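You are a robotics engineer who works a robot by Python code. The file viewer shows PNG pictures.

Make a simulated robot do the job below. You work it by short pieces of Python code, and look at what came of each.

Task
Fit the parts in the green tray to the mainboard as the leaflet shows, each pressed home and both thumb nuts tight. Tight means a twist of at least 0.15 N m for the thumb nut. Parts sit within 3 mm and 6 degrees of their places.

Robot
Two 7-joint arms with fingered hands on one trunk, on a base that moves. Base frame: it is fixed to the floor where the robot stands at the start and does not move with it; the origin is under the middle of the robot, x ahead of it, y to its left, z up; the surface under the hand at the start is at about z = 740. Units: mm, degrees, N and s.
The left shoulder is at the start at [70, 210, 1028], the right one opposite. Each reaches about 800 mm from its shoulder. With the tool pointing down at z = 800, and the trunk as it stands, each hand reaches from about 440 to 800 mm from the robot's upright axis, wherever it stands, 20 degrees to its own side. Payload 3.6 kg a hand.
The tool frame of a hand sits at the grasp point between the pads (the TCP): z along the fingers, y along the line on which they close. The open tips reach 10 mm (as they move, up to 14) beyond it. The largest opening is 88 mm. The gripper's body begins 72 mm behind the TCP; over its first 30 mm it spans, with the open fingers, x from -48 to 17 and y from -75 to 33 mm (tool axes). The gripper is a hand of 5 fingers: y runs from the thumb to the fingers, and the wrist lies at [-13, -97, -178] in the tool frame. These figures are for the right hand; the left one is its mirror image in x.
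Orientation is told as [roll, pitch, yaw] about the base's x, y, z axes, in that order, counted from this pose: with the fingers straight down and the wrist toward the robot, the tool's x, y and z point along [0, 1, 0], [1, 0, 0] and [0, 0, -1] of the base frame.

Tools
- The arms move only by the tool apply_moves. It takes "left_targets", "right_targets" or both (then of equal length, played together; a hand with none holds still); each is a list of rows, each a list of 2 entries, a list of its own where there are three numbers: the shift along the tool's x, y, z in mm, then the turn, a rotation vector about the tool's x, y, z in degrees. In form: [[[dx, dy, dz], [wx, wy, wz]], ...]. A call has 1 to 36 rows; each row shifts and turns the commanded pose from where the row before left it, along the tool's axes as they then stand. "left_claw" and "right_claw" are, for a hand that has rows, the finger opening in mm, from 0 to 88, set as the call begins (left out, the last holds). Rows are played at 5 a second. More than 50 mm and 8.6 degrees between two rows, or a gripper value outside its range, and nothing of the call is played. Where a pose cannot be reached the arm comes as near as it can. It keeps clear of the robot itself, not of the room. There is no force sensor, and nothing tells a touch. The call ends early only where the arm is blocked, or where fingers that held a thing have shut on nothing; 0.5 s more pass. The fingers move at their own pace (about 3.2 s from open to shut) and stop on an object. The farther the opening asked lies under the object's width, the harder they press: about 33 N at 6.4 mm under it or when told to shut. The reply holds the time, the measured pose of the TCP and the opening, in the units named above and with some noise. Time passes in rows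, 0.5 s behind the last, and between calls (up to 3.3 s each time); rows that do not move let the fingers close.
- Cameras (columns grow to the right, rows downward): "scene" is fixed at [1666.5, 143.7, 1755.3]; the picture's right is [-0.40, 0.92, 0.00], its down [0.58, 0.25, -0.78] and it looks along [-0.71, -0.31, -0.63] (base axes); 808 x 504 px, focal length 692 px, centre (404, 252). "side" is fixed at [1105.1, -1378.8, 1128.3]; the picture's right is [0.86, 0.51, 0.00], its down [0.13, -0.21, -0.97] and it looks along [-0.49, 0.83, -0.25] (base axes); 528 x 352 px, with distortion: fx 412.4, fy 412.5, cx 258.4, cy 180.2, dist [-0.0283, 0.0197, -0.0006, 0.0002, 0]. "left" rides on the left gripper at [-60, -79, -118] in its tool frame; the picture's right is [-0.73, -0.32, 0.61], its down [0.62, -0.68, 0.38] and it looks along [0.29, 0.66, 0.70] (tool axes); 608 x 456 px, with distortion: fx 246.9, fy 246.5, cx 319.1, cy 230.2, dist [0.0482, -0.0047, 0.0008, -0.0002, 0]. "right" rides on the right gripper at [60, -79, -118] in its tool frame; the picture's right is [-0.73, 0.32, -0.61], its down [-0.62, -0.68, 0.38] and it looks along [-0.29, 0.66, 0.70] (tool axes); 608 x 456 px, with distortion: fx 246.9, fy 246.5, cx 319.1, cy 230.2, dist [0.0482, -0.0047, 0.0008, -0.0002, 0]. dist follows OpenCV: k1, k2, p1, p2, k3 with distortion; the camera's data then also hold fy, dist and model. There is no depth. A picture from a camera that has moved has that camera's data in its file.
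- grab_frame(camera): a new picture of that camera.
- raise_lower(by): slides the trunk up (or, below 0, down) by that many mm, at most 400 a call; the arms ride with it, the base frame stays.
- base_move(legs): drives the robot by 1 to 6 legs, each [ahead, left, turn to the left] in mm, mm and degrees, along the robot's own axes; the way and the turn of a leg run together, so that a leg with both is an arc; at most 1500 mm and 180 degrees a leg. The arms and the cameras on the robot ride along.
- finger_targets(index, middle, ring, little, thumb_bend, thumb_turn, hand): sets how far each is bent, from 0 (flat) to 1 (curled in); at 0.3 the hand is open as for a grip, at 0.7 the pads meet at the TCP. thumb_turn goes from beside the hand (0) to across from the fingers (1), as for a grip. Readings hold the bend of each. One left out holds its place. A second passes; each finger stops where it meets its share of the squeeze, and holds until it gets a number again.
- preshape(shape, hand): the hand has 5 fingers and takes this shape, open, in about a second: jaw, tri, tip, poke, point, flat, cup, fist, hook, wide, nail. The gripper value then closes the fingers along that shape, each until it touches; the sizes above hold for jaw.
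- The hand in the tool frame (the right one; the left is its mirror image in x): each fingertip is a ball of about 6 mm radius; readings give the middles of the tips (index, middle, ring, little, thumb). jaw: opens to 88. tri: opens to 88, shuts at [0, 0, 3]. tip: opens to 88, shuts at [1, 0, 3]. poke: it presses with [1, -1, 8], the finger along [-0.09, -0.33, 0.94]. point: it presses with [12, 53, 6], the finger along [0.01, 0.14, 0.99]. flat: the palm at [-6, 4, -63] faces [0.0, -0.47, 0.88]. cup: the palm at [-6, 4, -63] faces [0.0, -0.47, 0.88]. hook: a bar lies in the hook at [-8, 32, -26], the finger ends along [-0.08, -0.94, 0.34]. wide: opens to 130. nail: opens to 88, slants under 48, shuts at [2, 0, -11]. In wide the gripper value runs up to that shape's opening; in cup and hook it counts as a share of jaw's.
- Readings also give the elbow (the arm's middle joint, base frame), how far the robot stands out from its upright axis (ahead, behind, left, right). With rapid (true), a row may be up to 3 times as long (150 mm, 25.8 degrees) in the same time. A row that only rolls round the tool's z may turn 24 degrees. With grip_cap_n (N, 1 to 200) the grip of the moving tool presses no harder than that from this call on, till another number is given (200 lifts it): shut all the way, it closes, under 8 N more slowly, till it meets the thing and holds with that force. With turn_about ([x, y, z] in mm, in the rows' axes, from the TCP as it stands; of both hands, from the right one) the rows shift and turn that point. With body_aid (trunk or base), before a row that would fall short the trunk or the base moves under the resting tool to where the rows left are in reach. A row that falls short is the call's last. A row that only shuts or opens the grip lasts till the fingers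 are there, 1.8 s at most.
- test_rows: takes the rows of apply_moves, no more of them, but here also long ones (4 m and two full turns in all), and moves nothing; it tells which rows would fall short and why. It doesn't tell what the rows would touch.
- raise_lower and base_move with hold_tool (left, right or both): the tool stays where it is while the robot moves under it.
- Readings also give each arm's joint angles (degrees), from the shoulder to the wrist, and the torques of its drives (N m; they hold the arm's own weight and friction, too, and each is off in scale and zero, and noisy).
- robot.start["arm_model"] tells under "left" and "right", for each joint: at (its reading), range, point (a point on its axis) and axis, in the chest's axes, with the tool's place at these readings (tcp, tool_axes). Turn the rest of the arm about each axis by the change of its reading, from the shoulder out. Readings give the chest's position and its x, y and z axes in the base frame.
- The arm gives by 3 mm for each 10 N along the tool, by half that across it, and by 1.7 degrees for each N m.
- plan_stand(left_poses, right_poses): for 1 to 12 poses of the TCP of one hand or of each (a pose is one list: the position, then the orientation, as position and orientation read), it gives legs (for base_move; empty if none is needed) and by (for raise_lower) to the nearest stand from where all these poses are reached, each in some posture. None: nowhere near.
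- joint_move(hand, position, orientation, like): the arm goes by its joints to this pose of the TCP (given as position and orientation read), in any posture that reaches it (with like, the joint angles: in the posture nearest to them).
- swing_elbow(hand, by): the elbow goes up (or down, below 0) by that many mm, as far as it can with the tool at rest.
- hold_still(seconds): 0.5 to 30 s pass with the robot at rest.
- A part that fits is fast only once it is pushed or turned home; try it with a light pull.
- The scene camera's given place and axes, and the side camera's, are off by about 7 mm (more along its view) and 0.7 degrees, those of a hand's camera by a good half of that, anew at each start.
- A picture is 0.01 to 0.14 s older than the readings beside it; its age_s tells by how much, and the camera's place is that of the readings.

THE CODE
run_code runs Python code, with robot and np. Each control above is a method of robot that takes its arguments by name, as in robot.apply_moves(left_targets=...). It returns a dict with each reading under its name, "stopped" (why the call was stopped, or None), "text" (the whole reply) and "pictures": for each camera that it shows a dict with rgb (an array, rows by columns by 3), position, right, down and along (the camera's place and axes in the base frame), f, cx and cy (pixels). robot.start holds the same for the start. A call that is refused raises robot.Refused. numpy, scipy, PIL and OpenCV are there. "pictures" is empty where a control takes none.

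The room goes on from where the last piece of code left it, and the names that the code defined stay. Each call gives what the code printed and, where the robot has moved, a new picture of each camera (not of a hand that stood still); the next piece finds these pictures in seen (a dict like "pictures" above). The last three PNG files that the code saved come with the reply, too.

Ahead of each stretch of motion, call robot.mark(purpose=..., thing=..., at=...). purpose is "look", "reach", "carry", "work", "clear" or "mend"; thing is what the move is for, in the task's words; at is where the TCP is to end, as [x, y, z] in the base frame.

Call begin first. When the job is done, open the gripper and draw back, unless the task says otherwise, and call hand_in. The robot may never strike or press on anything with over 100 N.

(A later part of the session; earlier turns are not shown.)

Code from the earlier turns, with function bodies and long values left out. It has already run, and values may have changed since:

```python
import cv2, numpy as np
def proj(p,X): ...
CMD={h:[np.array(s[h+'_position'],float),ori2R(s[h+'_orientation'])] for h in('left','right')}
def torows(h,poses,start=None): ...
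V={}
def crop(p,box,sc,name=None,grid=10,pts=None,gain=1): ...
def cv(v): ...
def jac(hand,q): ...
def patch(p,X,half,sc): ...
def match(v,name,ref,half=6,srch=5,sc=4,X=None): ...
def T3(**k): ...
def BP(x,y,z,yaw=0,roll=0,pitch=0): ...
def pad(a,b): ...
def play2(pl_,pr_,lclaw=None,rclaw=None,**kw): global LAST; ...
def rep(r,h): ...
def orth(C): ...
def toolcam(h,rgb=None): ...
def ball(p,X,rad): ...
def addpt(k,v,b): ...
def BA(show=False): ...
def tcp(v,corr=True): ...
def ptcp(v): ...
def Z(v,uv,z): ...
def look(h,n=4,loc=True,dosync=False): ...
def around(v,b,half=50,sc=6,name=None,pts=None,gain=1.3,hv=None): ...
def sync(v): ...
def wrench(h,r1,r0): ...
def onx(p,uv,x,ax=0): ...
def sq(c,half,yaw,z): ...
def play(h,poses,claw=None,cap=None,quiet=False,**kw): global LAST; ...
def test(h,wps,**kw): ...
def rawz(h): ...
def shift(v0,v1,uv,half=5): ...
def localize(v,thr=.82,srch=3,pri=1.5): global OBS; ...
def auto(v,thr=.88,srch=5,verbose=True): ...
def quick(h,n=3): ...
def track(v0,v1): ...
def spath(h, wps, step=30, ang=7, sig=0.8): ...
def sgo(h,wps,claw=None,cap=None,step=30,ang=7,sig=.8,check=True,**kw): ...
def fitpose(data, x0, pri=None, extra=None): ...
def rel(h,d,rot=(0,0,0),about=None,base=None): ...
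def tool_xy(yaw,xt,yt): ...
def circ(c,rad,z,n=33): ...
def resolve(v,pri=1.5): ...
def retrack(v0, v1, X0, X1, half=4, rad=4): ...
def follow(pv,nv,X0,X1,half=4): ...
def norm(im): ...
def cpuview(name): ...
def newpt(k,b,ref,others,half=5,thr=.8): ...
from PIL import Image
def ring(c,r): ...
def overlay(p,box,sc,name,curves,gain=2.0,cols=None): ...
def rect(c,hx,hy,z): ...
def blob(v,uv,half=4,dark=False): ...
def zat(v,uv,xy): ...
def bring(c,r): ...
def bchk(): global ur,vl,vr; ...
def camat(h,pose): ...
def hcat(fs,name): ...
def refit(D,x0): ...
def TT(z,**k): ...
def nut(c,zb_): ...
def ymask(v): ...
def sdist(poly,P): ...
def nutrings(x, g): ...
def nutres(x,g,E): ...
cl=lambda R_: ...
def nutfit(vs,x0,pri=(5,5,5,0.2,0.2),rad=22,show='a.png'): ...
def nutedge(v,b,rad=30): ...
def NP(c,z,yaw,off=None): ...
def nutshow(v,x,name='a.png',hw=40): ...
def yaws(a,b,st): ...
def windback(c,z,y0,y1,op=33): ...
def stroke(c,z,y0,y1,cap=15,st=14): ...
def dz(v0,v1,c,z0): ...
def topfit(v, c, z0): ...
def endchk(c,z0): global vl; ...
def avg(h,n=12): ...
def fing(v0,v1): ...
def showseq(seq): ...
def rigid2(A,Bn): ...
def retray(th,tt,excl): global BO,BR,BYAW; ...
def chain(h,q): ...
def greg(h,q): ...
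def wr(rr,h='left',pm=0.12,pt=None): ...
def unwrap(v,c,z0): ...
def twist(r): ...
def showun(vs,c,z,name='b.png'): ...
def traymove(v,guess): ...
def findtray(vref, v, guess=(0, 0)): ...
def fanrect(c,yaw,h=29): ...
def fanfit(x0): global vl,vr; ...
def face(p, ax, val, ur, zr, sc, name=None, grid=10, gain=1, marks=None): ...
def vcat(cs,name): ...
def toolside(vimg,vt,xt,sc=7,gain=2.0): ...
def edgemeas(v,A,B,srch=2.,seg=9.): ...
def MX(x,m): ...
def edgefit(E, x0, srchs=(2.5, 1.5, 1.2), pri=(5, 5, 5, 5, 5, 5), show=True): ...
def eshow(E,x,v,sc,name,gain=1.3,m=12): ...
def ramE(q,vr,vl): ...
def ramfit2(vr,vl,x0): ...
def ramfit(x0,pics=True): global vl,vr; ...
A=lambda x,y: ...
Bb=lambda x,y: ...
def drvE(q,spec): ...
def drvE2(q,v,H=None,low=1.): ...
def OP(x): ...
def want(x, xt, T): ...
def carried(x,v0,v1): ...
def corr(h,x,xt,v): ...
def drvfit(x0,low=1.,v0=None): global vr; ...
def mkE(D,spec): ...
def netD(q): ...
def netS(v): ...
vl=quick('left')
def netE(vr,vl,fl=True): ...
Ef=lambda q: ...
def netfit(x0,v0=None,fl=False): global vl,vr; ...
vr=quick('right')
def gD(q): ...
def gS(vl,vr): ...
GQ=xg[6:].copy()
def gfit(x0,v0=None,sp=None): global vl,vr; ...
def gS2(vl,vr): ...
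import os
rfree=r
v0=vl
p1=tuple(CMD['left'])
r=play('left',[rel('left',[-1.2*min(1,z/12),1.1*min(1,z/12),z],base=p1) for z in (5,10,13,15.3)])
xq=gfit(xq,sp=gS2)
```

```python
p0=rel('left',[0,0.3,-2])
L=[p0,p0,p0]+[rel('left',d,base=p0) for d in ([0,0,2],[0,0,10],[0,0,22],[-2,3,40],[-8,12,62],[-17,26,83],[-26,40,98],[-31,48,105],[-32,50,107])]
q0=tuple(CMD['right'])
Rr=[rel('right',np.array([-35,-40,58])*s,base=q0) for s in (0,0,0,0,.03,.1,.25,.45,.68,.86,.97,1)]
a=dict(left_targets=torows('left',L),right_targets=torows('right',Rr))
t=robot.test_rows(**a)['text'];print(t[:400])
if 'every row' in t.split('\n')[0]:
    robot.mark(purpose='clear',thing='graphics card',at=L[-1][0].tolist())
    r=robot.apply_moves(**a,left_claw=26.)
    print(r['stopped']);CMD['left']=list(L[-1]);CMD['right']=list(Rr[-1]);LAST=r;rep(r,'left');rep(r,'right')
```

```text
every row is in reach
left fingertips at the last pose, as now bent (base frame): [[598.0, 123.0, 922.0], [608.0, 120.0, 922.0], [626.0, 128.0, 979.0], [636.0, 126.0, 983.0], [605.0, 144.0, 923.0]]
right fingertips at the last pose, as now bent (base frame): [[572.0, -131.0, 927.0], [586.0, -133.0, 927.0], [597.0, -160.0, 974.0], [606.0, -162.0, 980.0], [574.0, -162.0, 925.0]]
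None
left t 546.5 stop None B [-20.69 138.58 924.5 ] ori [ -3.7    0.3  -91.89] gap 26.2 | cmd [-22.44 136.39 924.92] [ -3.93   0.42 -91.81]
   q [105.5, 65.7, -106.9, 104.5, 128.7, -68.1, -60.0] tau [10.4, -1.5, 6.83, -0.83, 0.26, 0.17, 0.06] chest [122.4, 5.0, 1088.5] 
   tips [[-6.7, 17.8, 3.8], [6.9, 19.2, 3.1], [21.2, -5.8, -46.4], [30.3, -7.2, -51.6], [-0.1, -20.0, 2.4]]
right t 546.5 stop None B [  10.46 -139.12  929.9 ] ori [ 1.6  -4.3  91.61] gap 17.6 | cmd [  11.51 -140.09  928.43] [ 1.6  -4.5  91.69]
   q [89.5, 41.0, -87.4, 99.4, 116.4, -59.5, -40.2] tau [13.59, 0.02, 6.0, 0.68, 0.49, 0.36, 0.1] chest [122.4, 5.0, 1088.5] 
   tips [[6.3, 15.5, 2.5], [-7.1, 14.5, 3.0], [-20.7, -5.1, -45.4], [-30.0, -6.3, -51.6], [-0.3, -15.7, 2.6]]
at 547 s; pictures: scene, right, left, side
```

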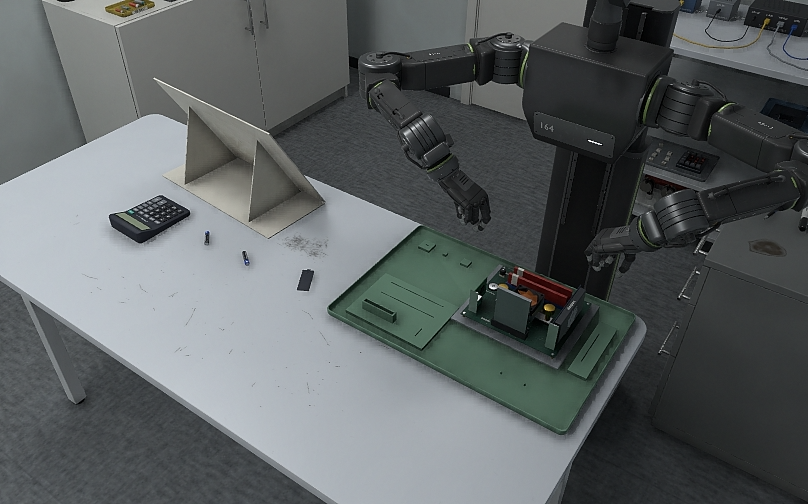

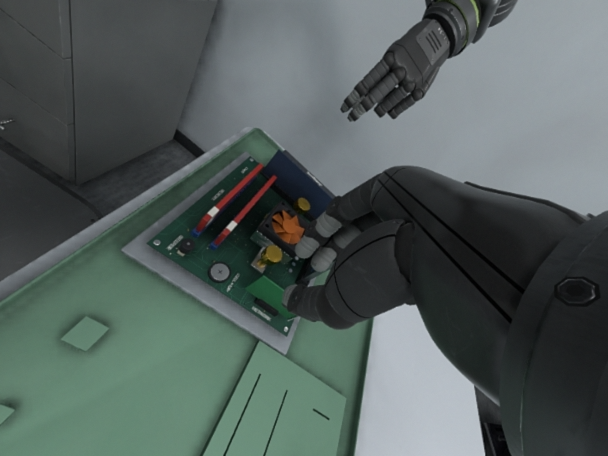

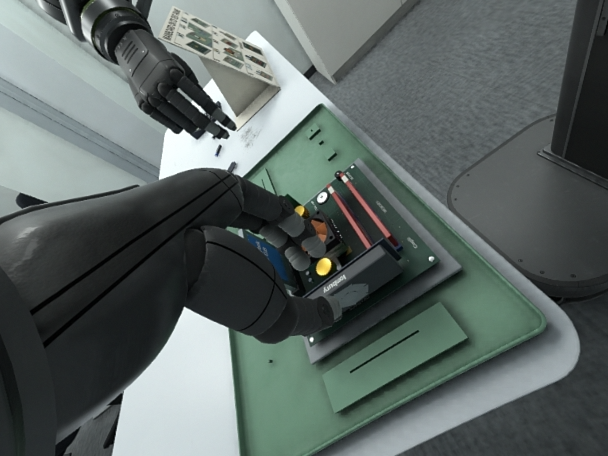

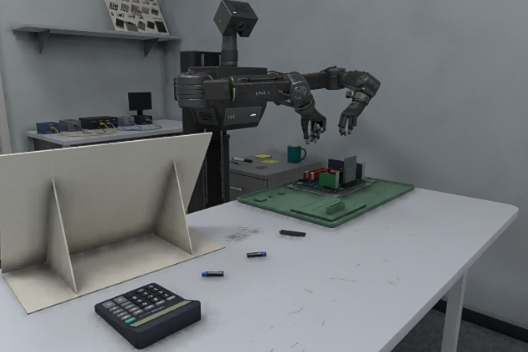

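```python
xq=gfit(xq,sp=gS2);os.remove('a.png')
def avg(cam,n=4): return np.mean([robot.grab_frame(camera=cam)['pictures'][cam]['rgb'].astype(float) for _ in range(n)],0).astype(np.uint8)
S=avg('scene');Lf=avg('left');Rt=avg('right');Sd=avg('side')
S0=robot.start['pictures']['scene']['rgb']
vcat([crop(S0,(90,60,660,450),2,grid=0),crop(S,(90,60,660,450),2,grid=0)],'f0.png')
Image.fromarray(np.hstack([crop(Rt,(120,140,350,360),4.5,grid=0,gain=1.7),crop(Lf,(240,150,470,370),4.5,grid=0,gain=1.6)])).save('f1.png')
Image.fromarray(np.hstack([crop(S,(445,255,605,375),6,grid=0,gain=1.6),crop(Sd,(290,140,386,212),10,grid=0,gain=1.6)])).save('f2.png')
```

```text
right337 n 16 rms 0.22 corr [-1.29  0.78 -0.38 -0.12 -0.03 -0.02]
left338 n 12 rms 0.23 corr [-0.39 -1.81  1.9  -0.03  0.08  0.  ]
pose [ 10.22  86.73 825.27  -5.22   0.89   0.53] sd [0.28 0.71 0.41 1.08 0.43 0.25] n 19 rms 0.4
pose [ 10.14  87.13 825.22  -6.05   0.65   0.27] sd [0.25 0.28 0.32 0.41 0.37 0.18] n 18 rms 0.24
  edges [(0, 1, -0.06), (1, 0, 9.0), (2, 1, -0.04), (3, 4, -0.02), (4, 0, 9.0), (5, 1, -0.3), (6, 3, -0.03), (7, 3, -0.2), (8, 1, 0.51), (9, 2, -0.35), (10, 1, 0.04), (11, 1, 0.12)]
tab ends [-35.27  80.25 764.3 ] [ 53.72  80.67 763.28] top-tcp [ 32.62 -49.18 -98.52] tcp-cmd [-0.03 -0.08 -1.17]
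at 547 s; pictures: f0.png, f2.png
```

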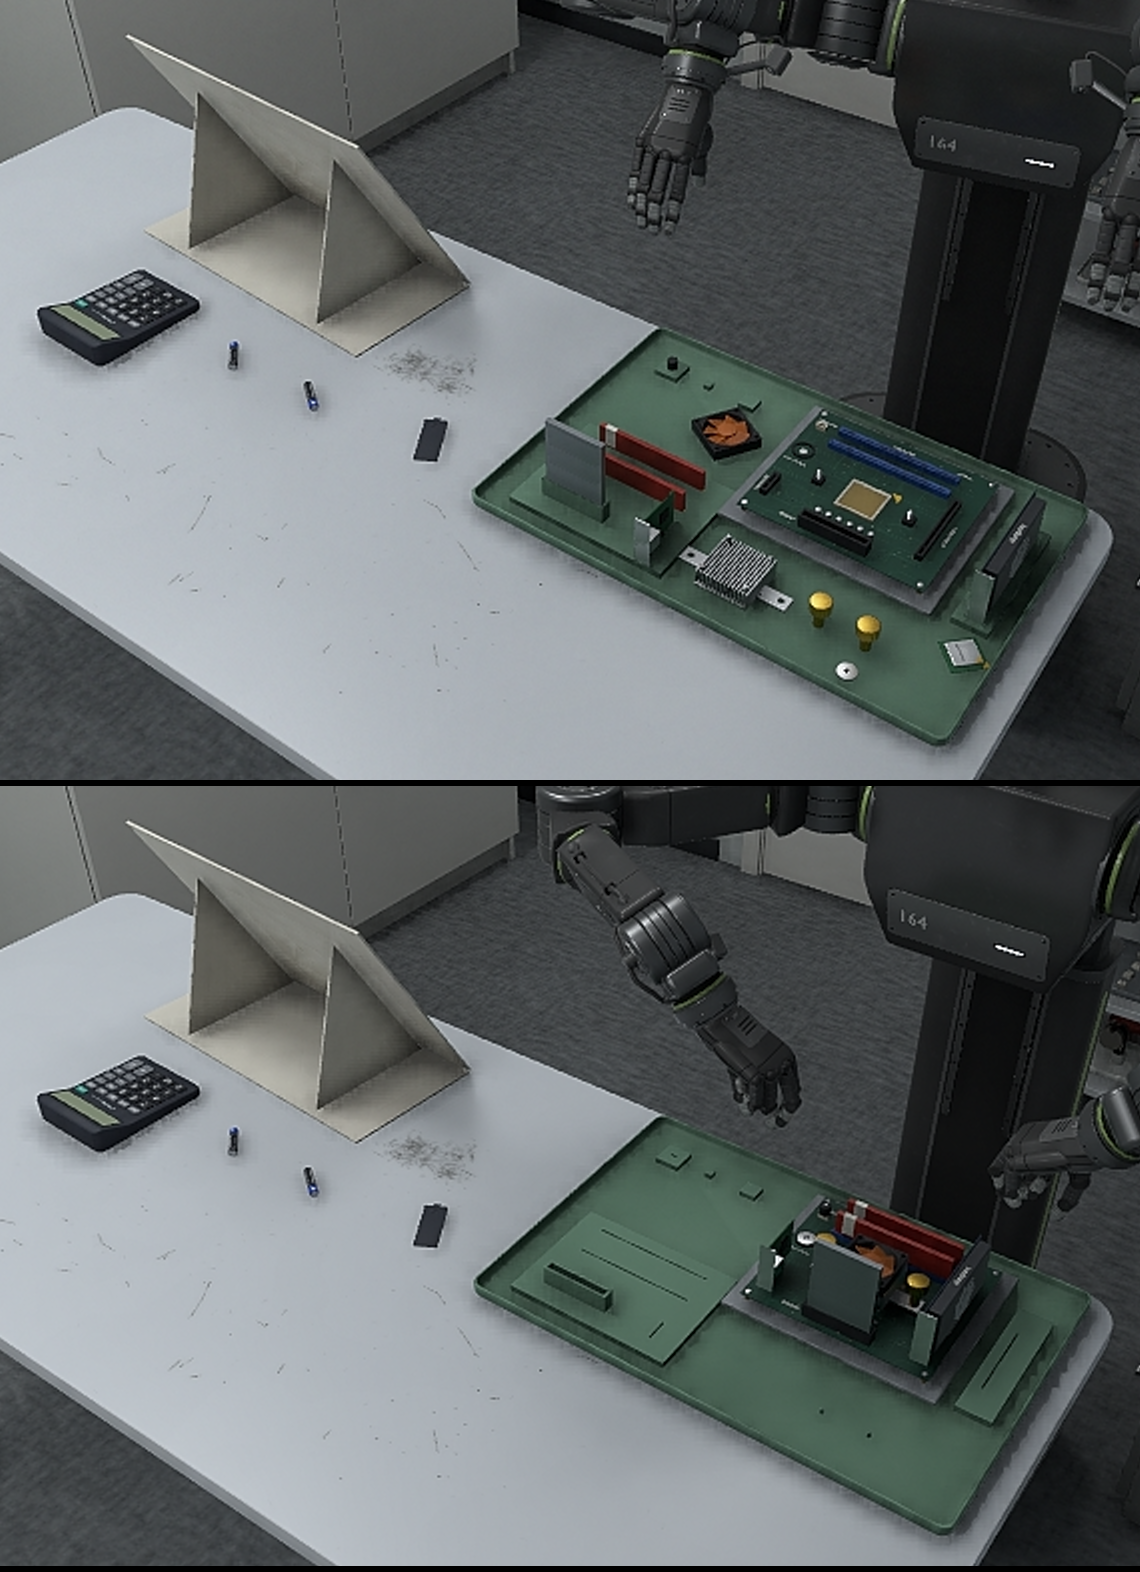

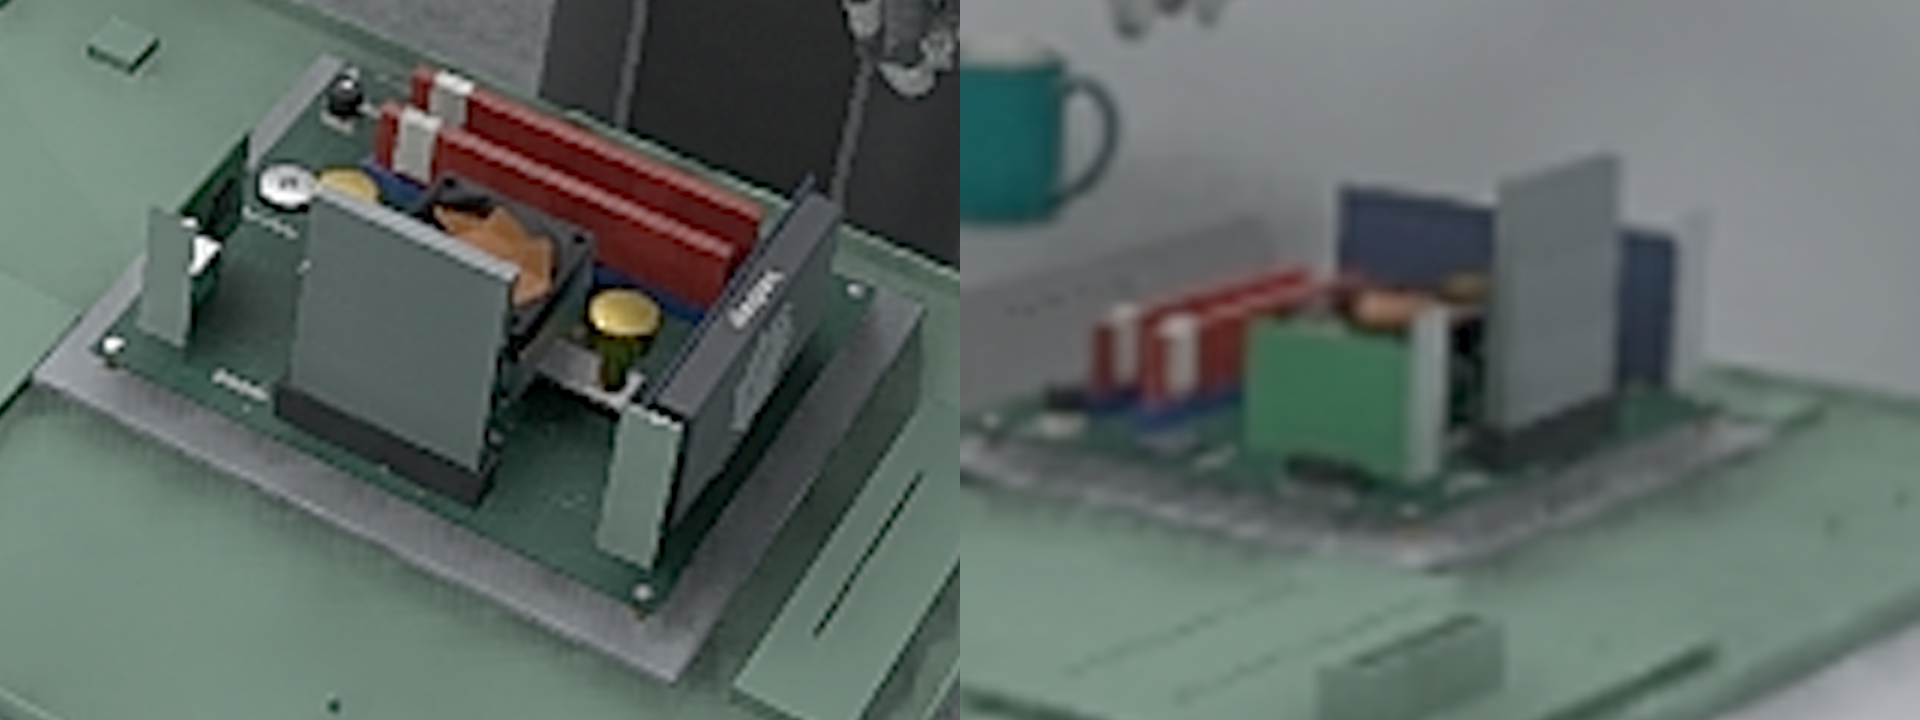

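```python
xa=np.array([10.3,82.0,827.15,0.5,0,0.18]);xb=xq.copy()
D=gD(GQ)
rows=[]
for x in (xa,xb):
    cs=[]
    for v,im,box in ((vl,Lf,(285,225,415,345)),(vr,Rt,(245,135,375,255))):
        p=cv(v)
        pts=[np.array([proj(p,MX(x,a)),proj(p,MX(x,b))]) for k,(a,b) in D.items() if k in (('topf','endf','cbot','cend','ctop','brL') if v==vl else ('topn','endn','ctop','fout'))]
        cs.append(crop(im,box,7.5,grid=0,pts=pts,gain=2))
    rows.append(np.hstack(cs))
vcat(rows,'g.png')
```

```text
at 547 s; pictures: g.png
```

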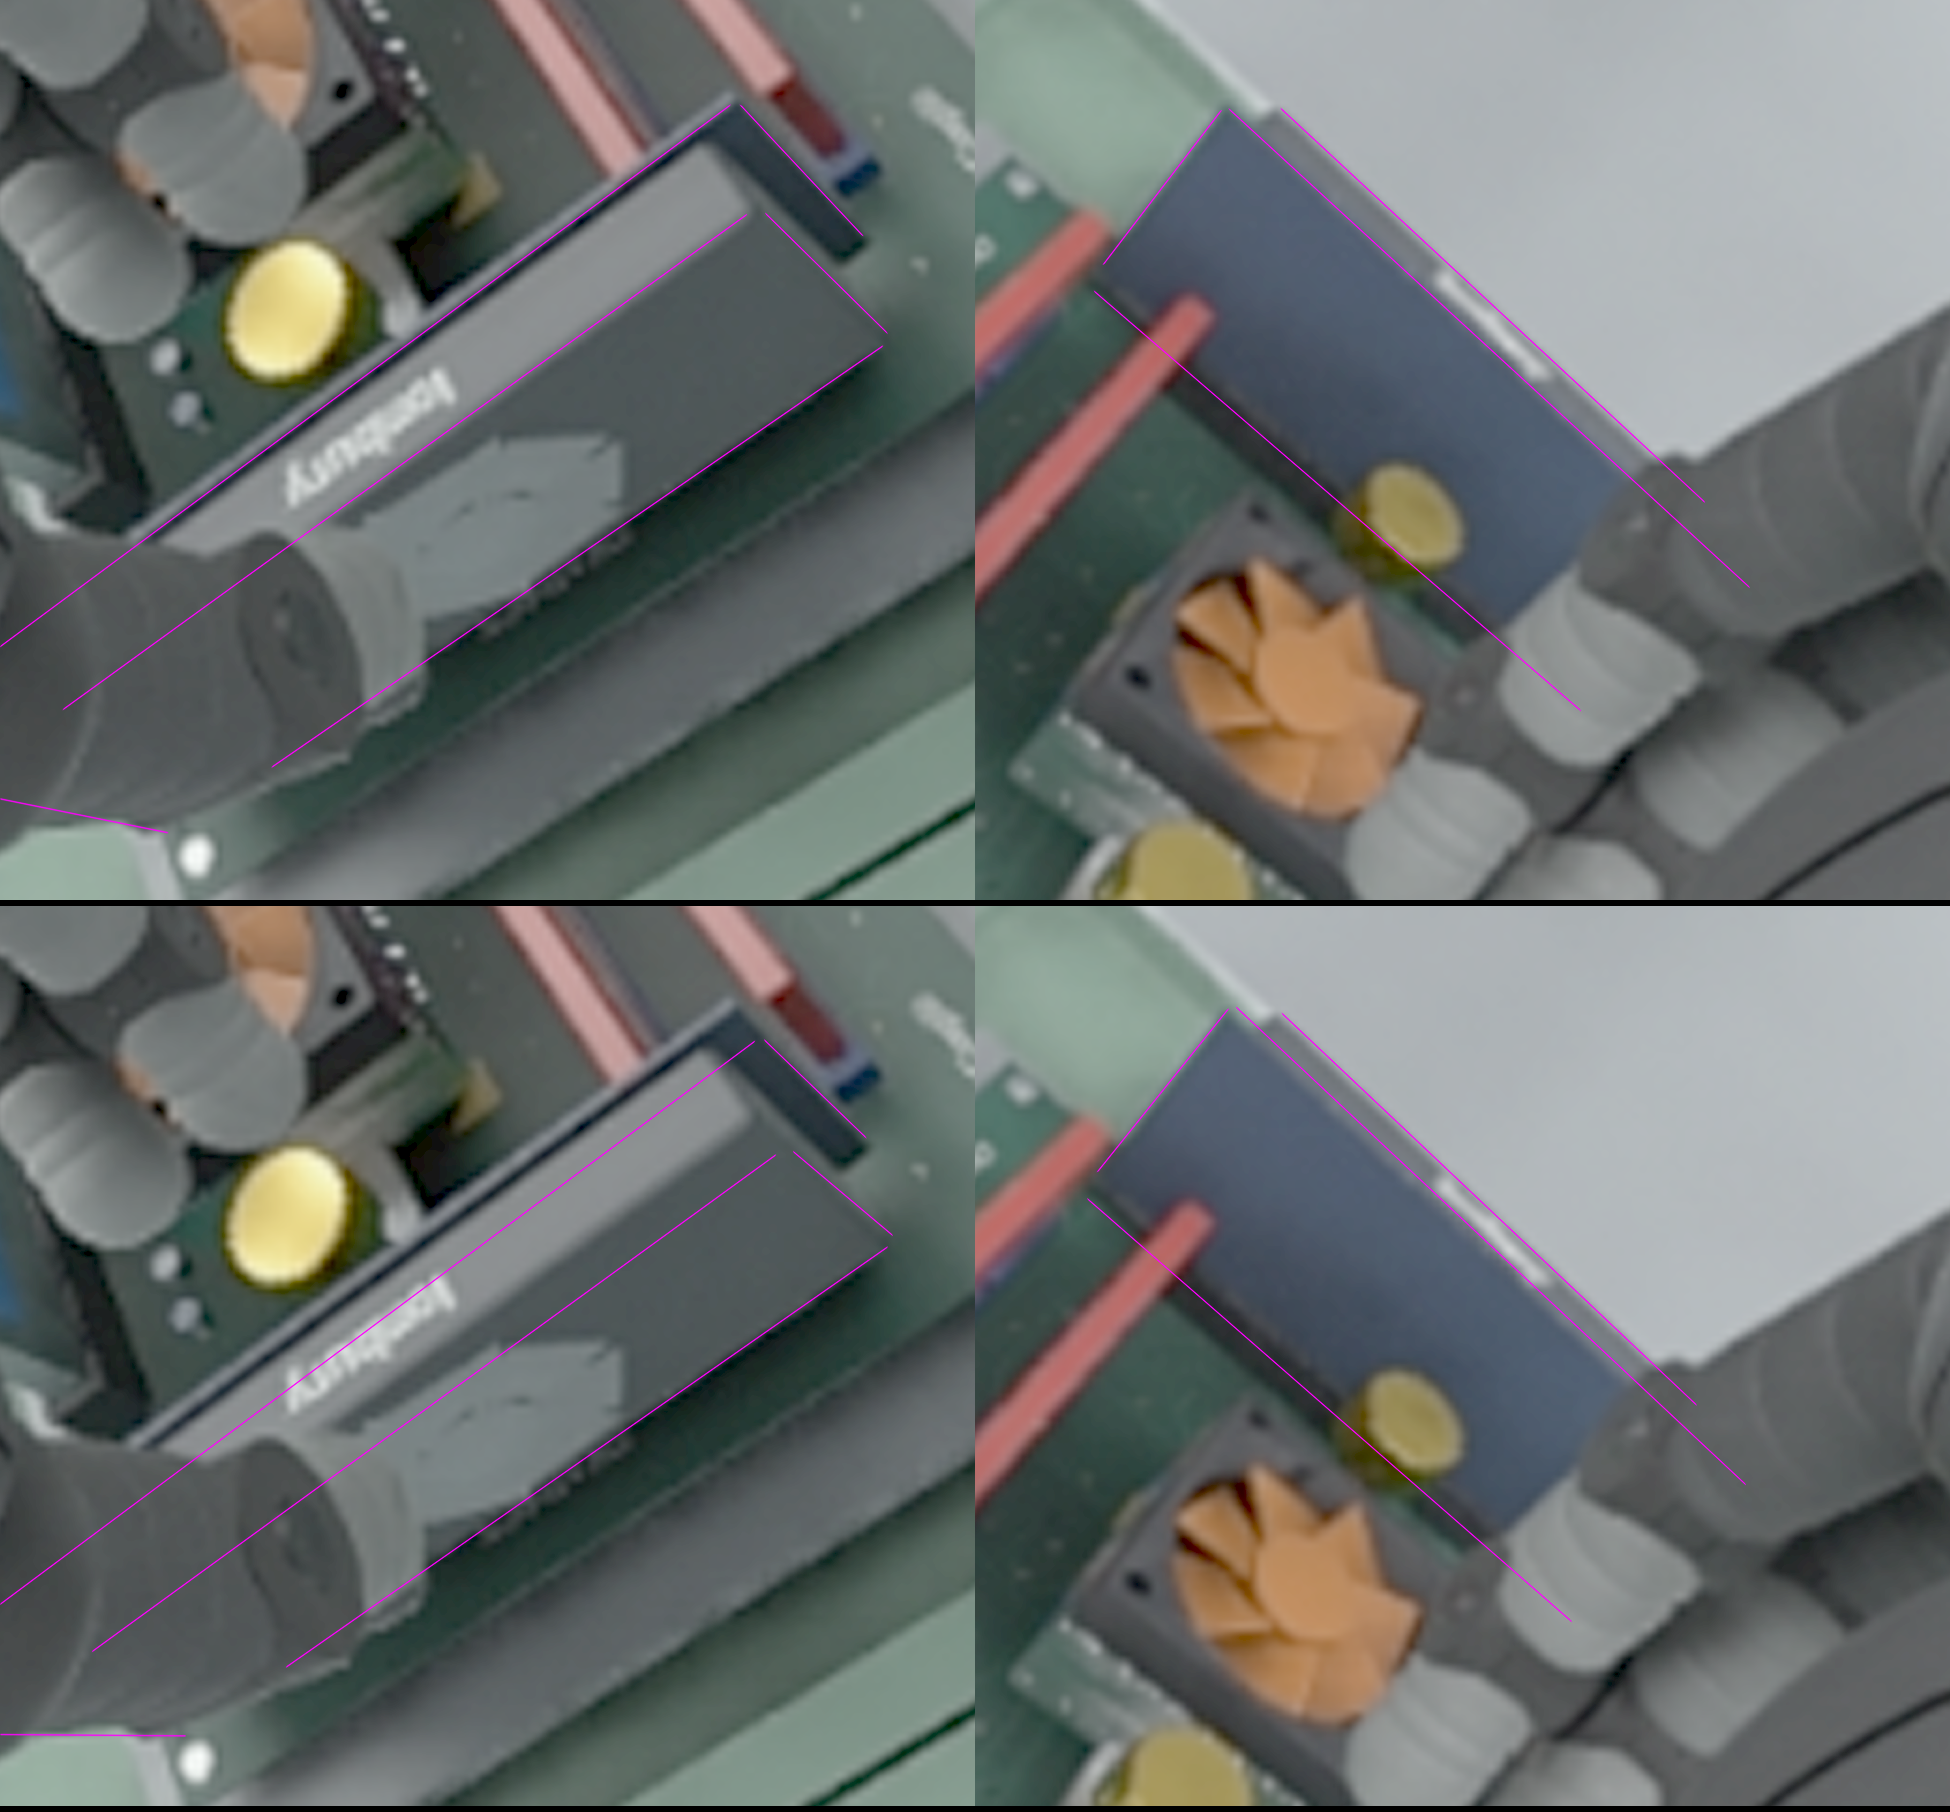

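View /workdir/runs/start0/g.png

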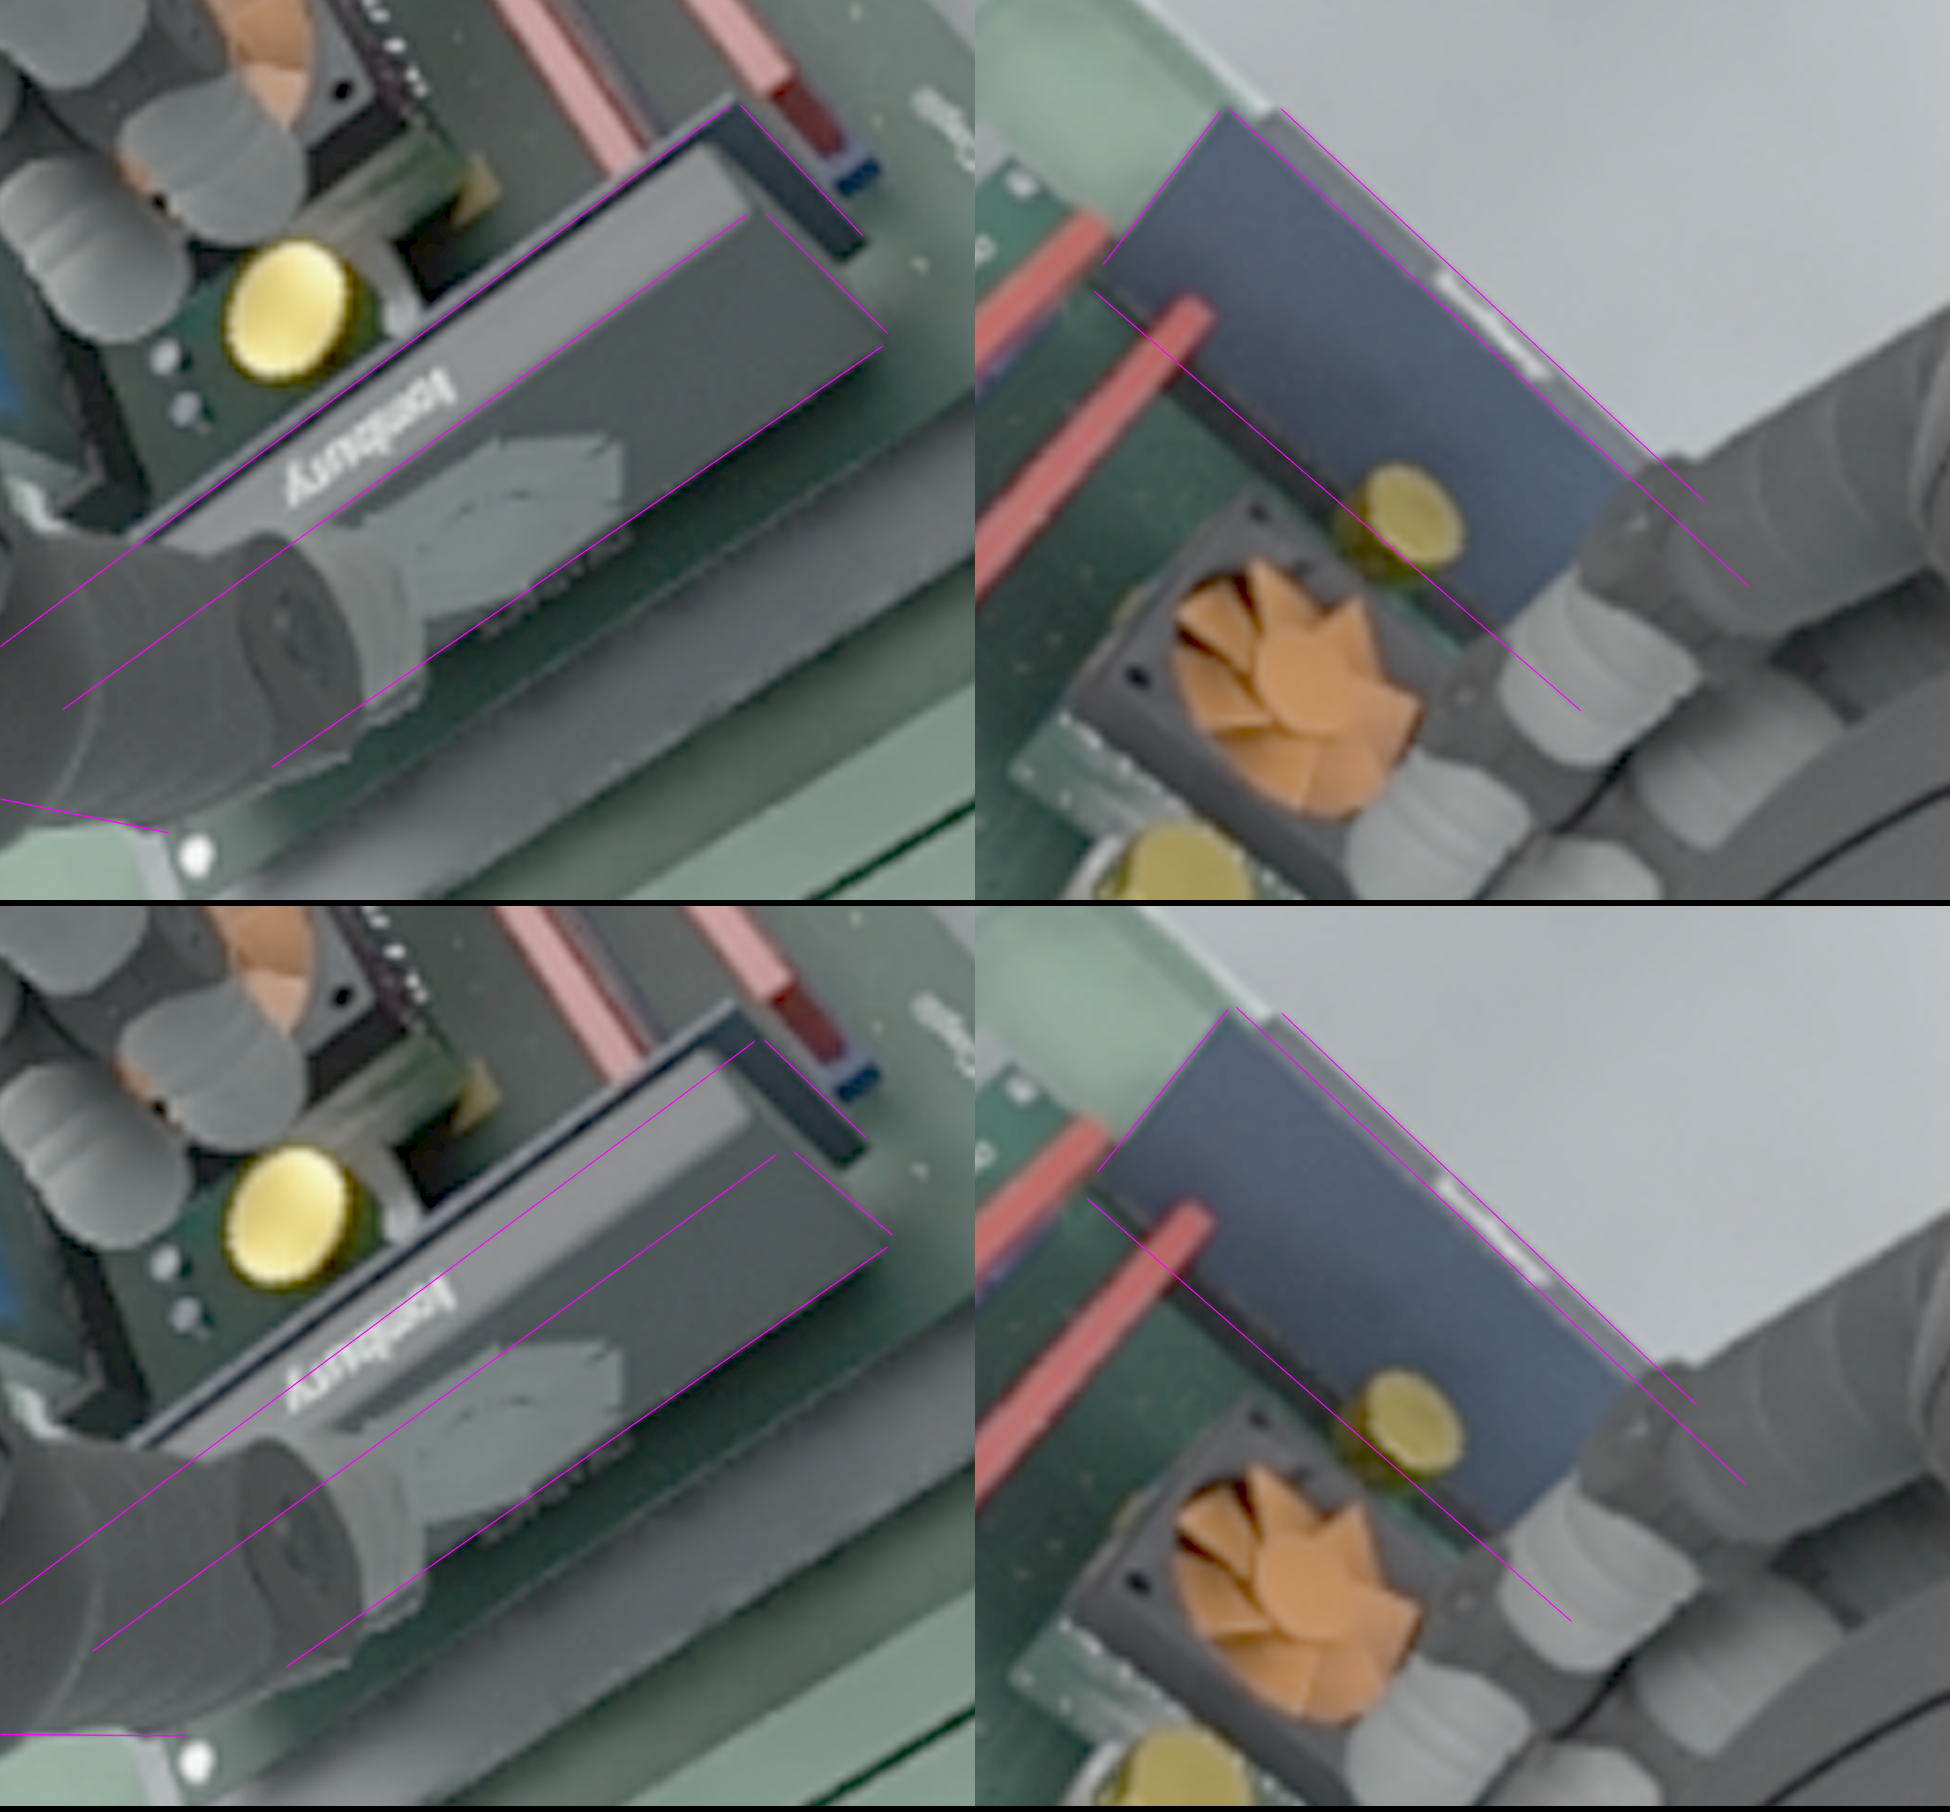

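View /workdir/runs/start0/f1.png

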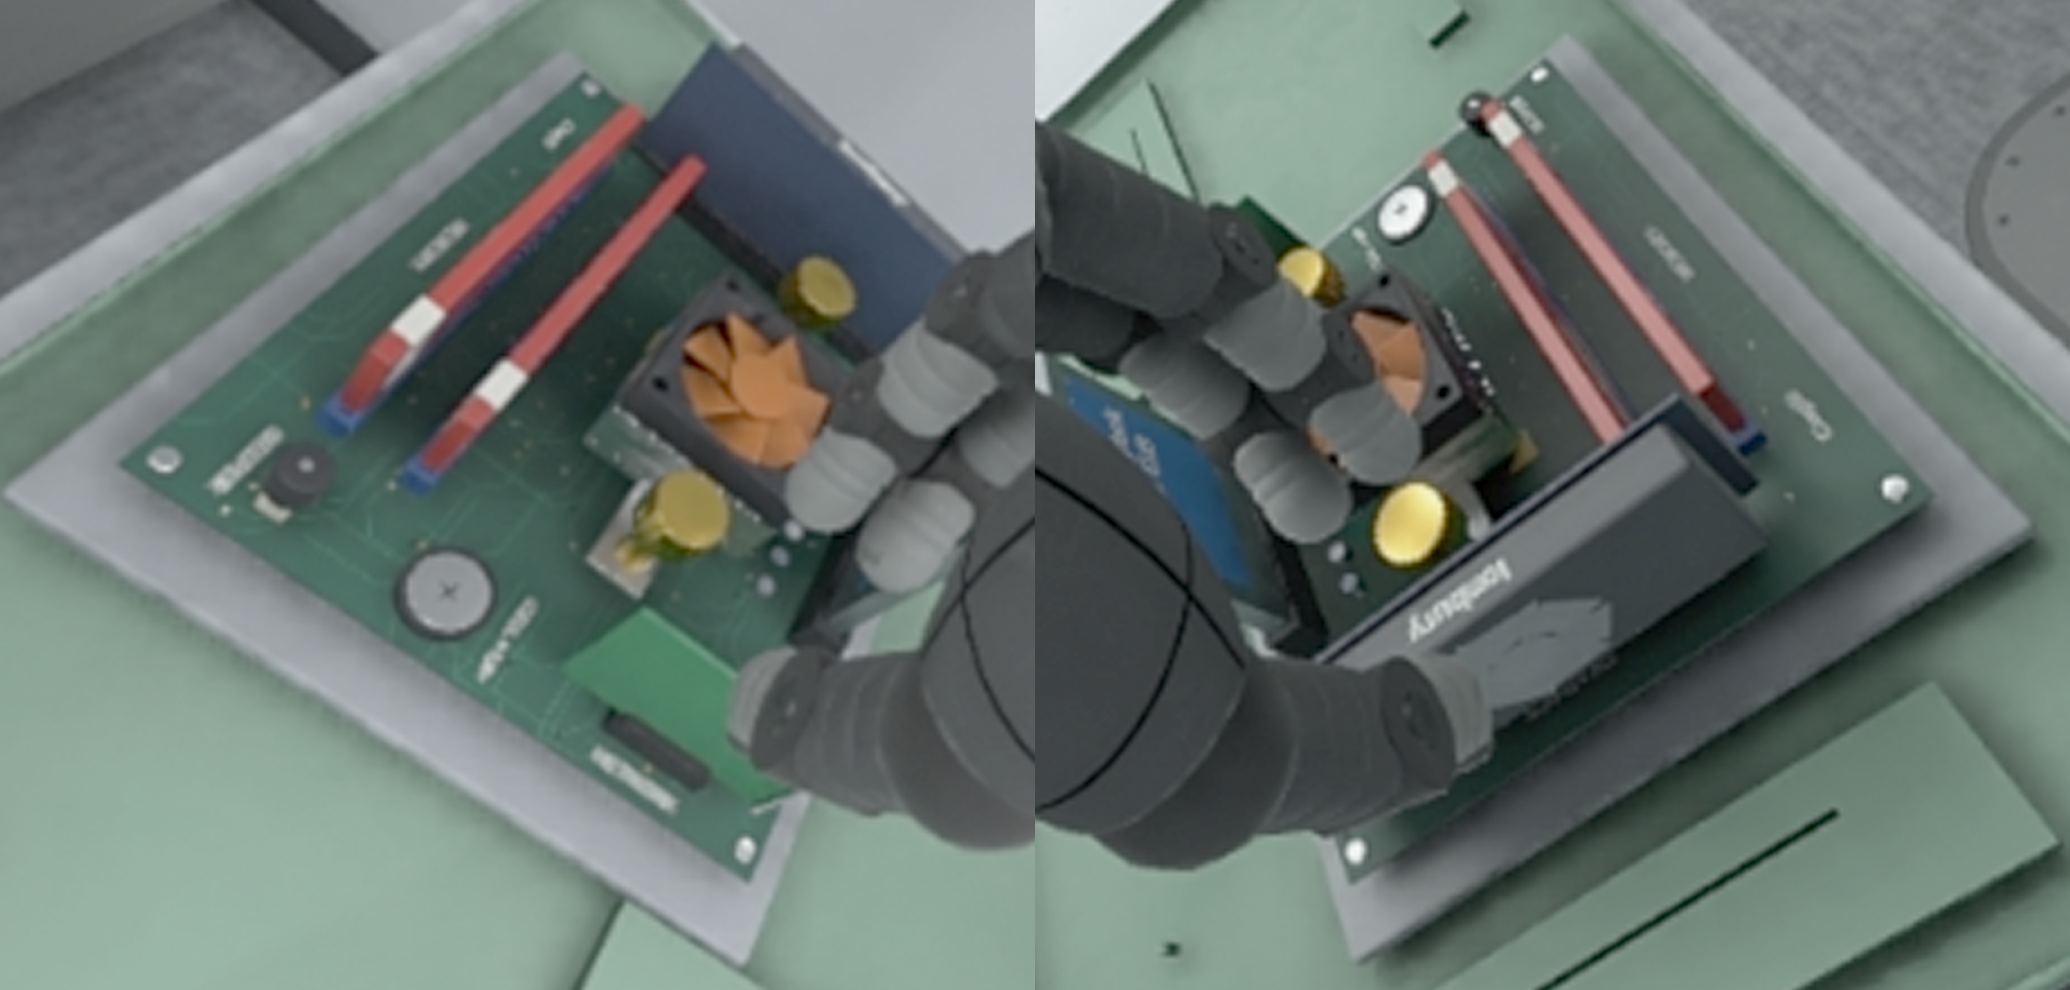

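```python
print(sorted(os.listdir('.')));print(list(V.keys())[:24]);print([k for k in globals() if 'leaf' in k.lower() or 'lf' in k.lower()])
```

```text
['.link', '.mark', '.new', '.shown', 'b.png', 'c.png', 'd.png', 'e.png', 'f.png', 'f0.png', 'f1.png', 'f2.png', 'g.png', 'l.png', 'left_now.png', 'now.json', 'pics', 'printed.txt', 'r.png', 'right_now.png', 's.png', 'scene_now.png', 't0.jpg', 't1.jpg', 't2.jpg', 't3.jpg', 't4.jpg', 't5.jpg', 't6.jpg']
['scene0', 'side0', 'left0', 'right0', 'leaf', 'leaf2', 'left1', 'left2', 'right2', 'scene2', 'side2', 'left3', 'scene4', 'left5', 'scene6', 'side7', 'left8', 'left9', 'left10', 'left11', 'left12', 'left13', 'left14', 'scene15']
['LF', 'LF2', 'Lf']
at 547 s; pictures: none, as the robot has not moved
```

```python
Image.fromarray(crop(V['leaf2'],(0,0,608,456),3,grid=0)).save('h.png')
```

```text
at 547 s; pictures: h.png
```

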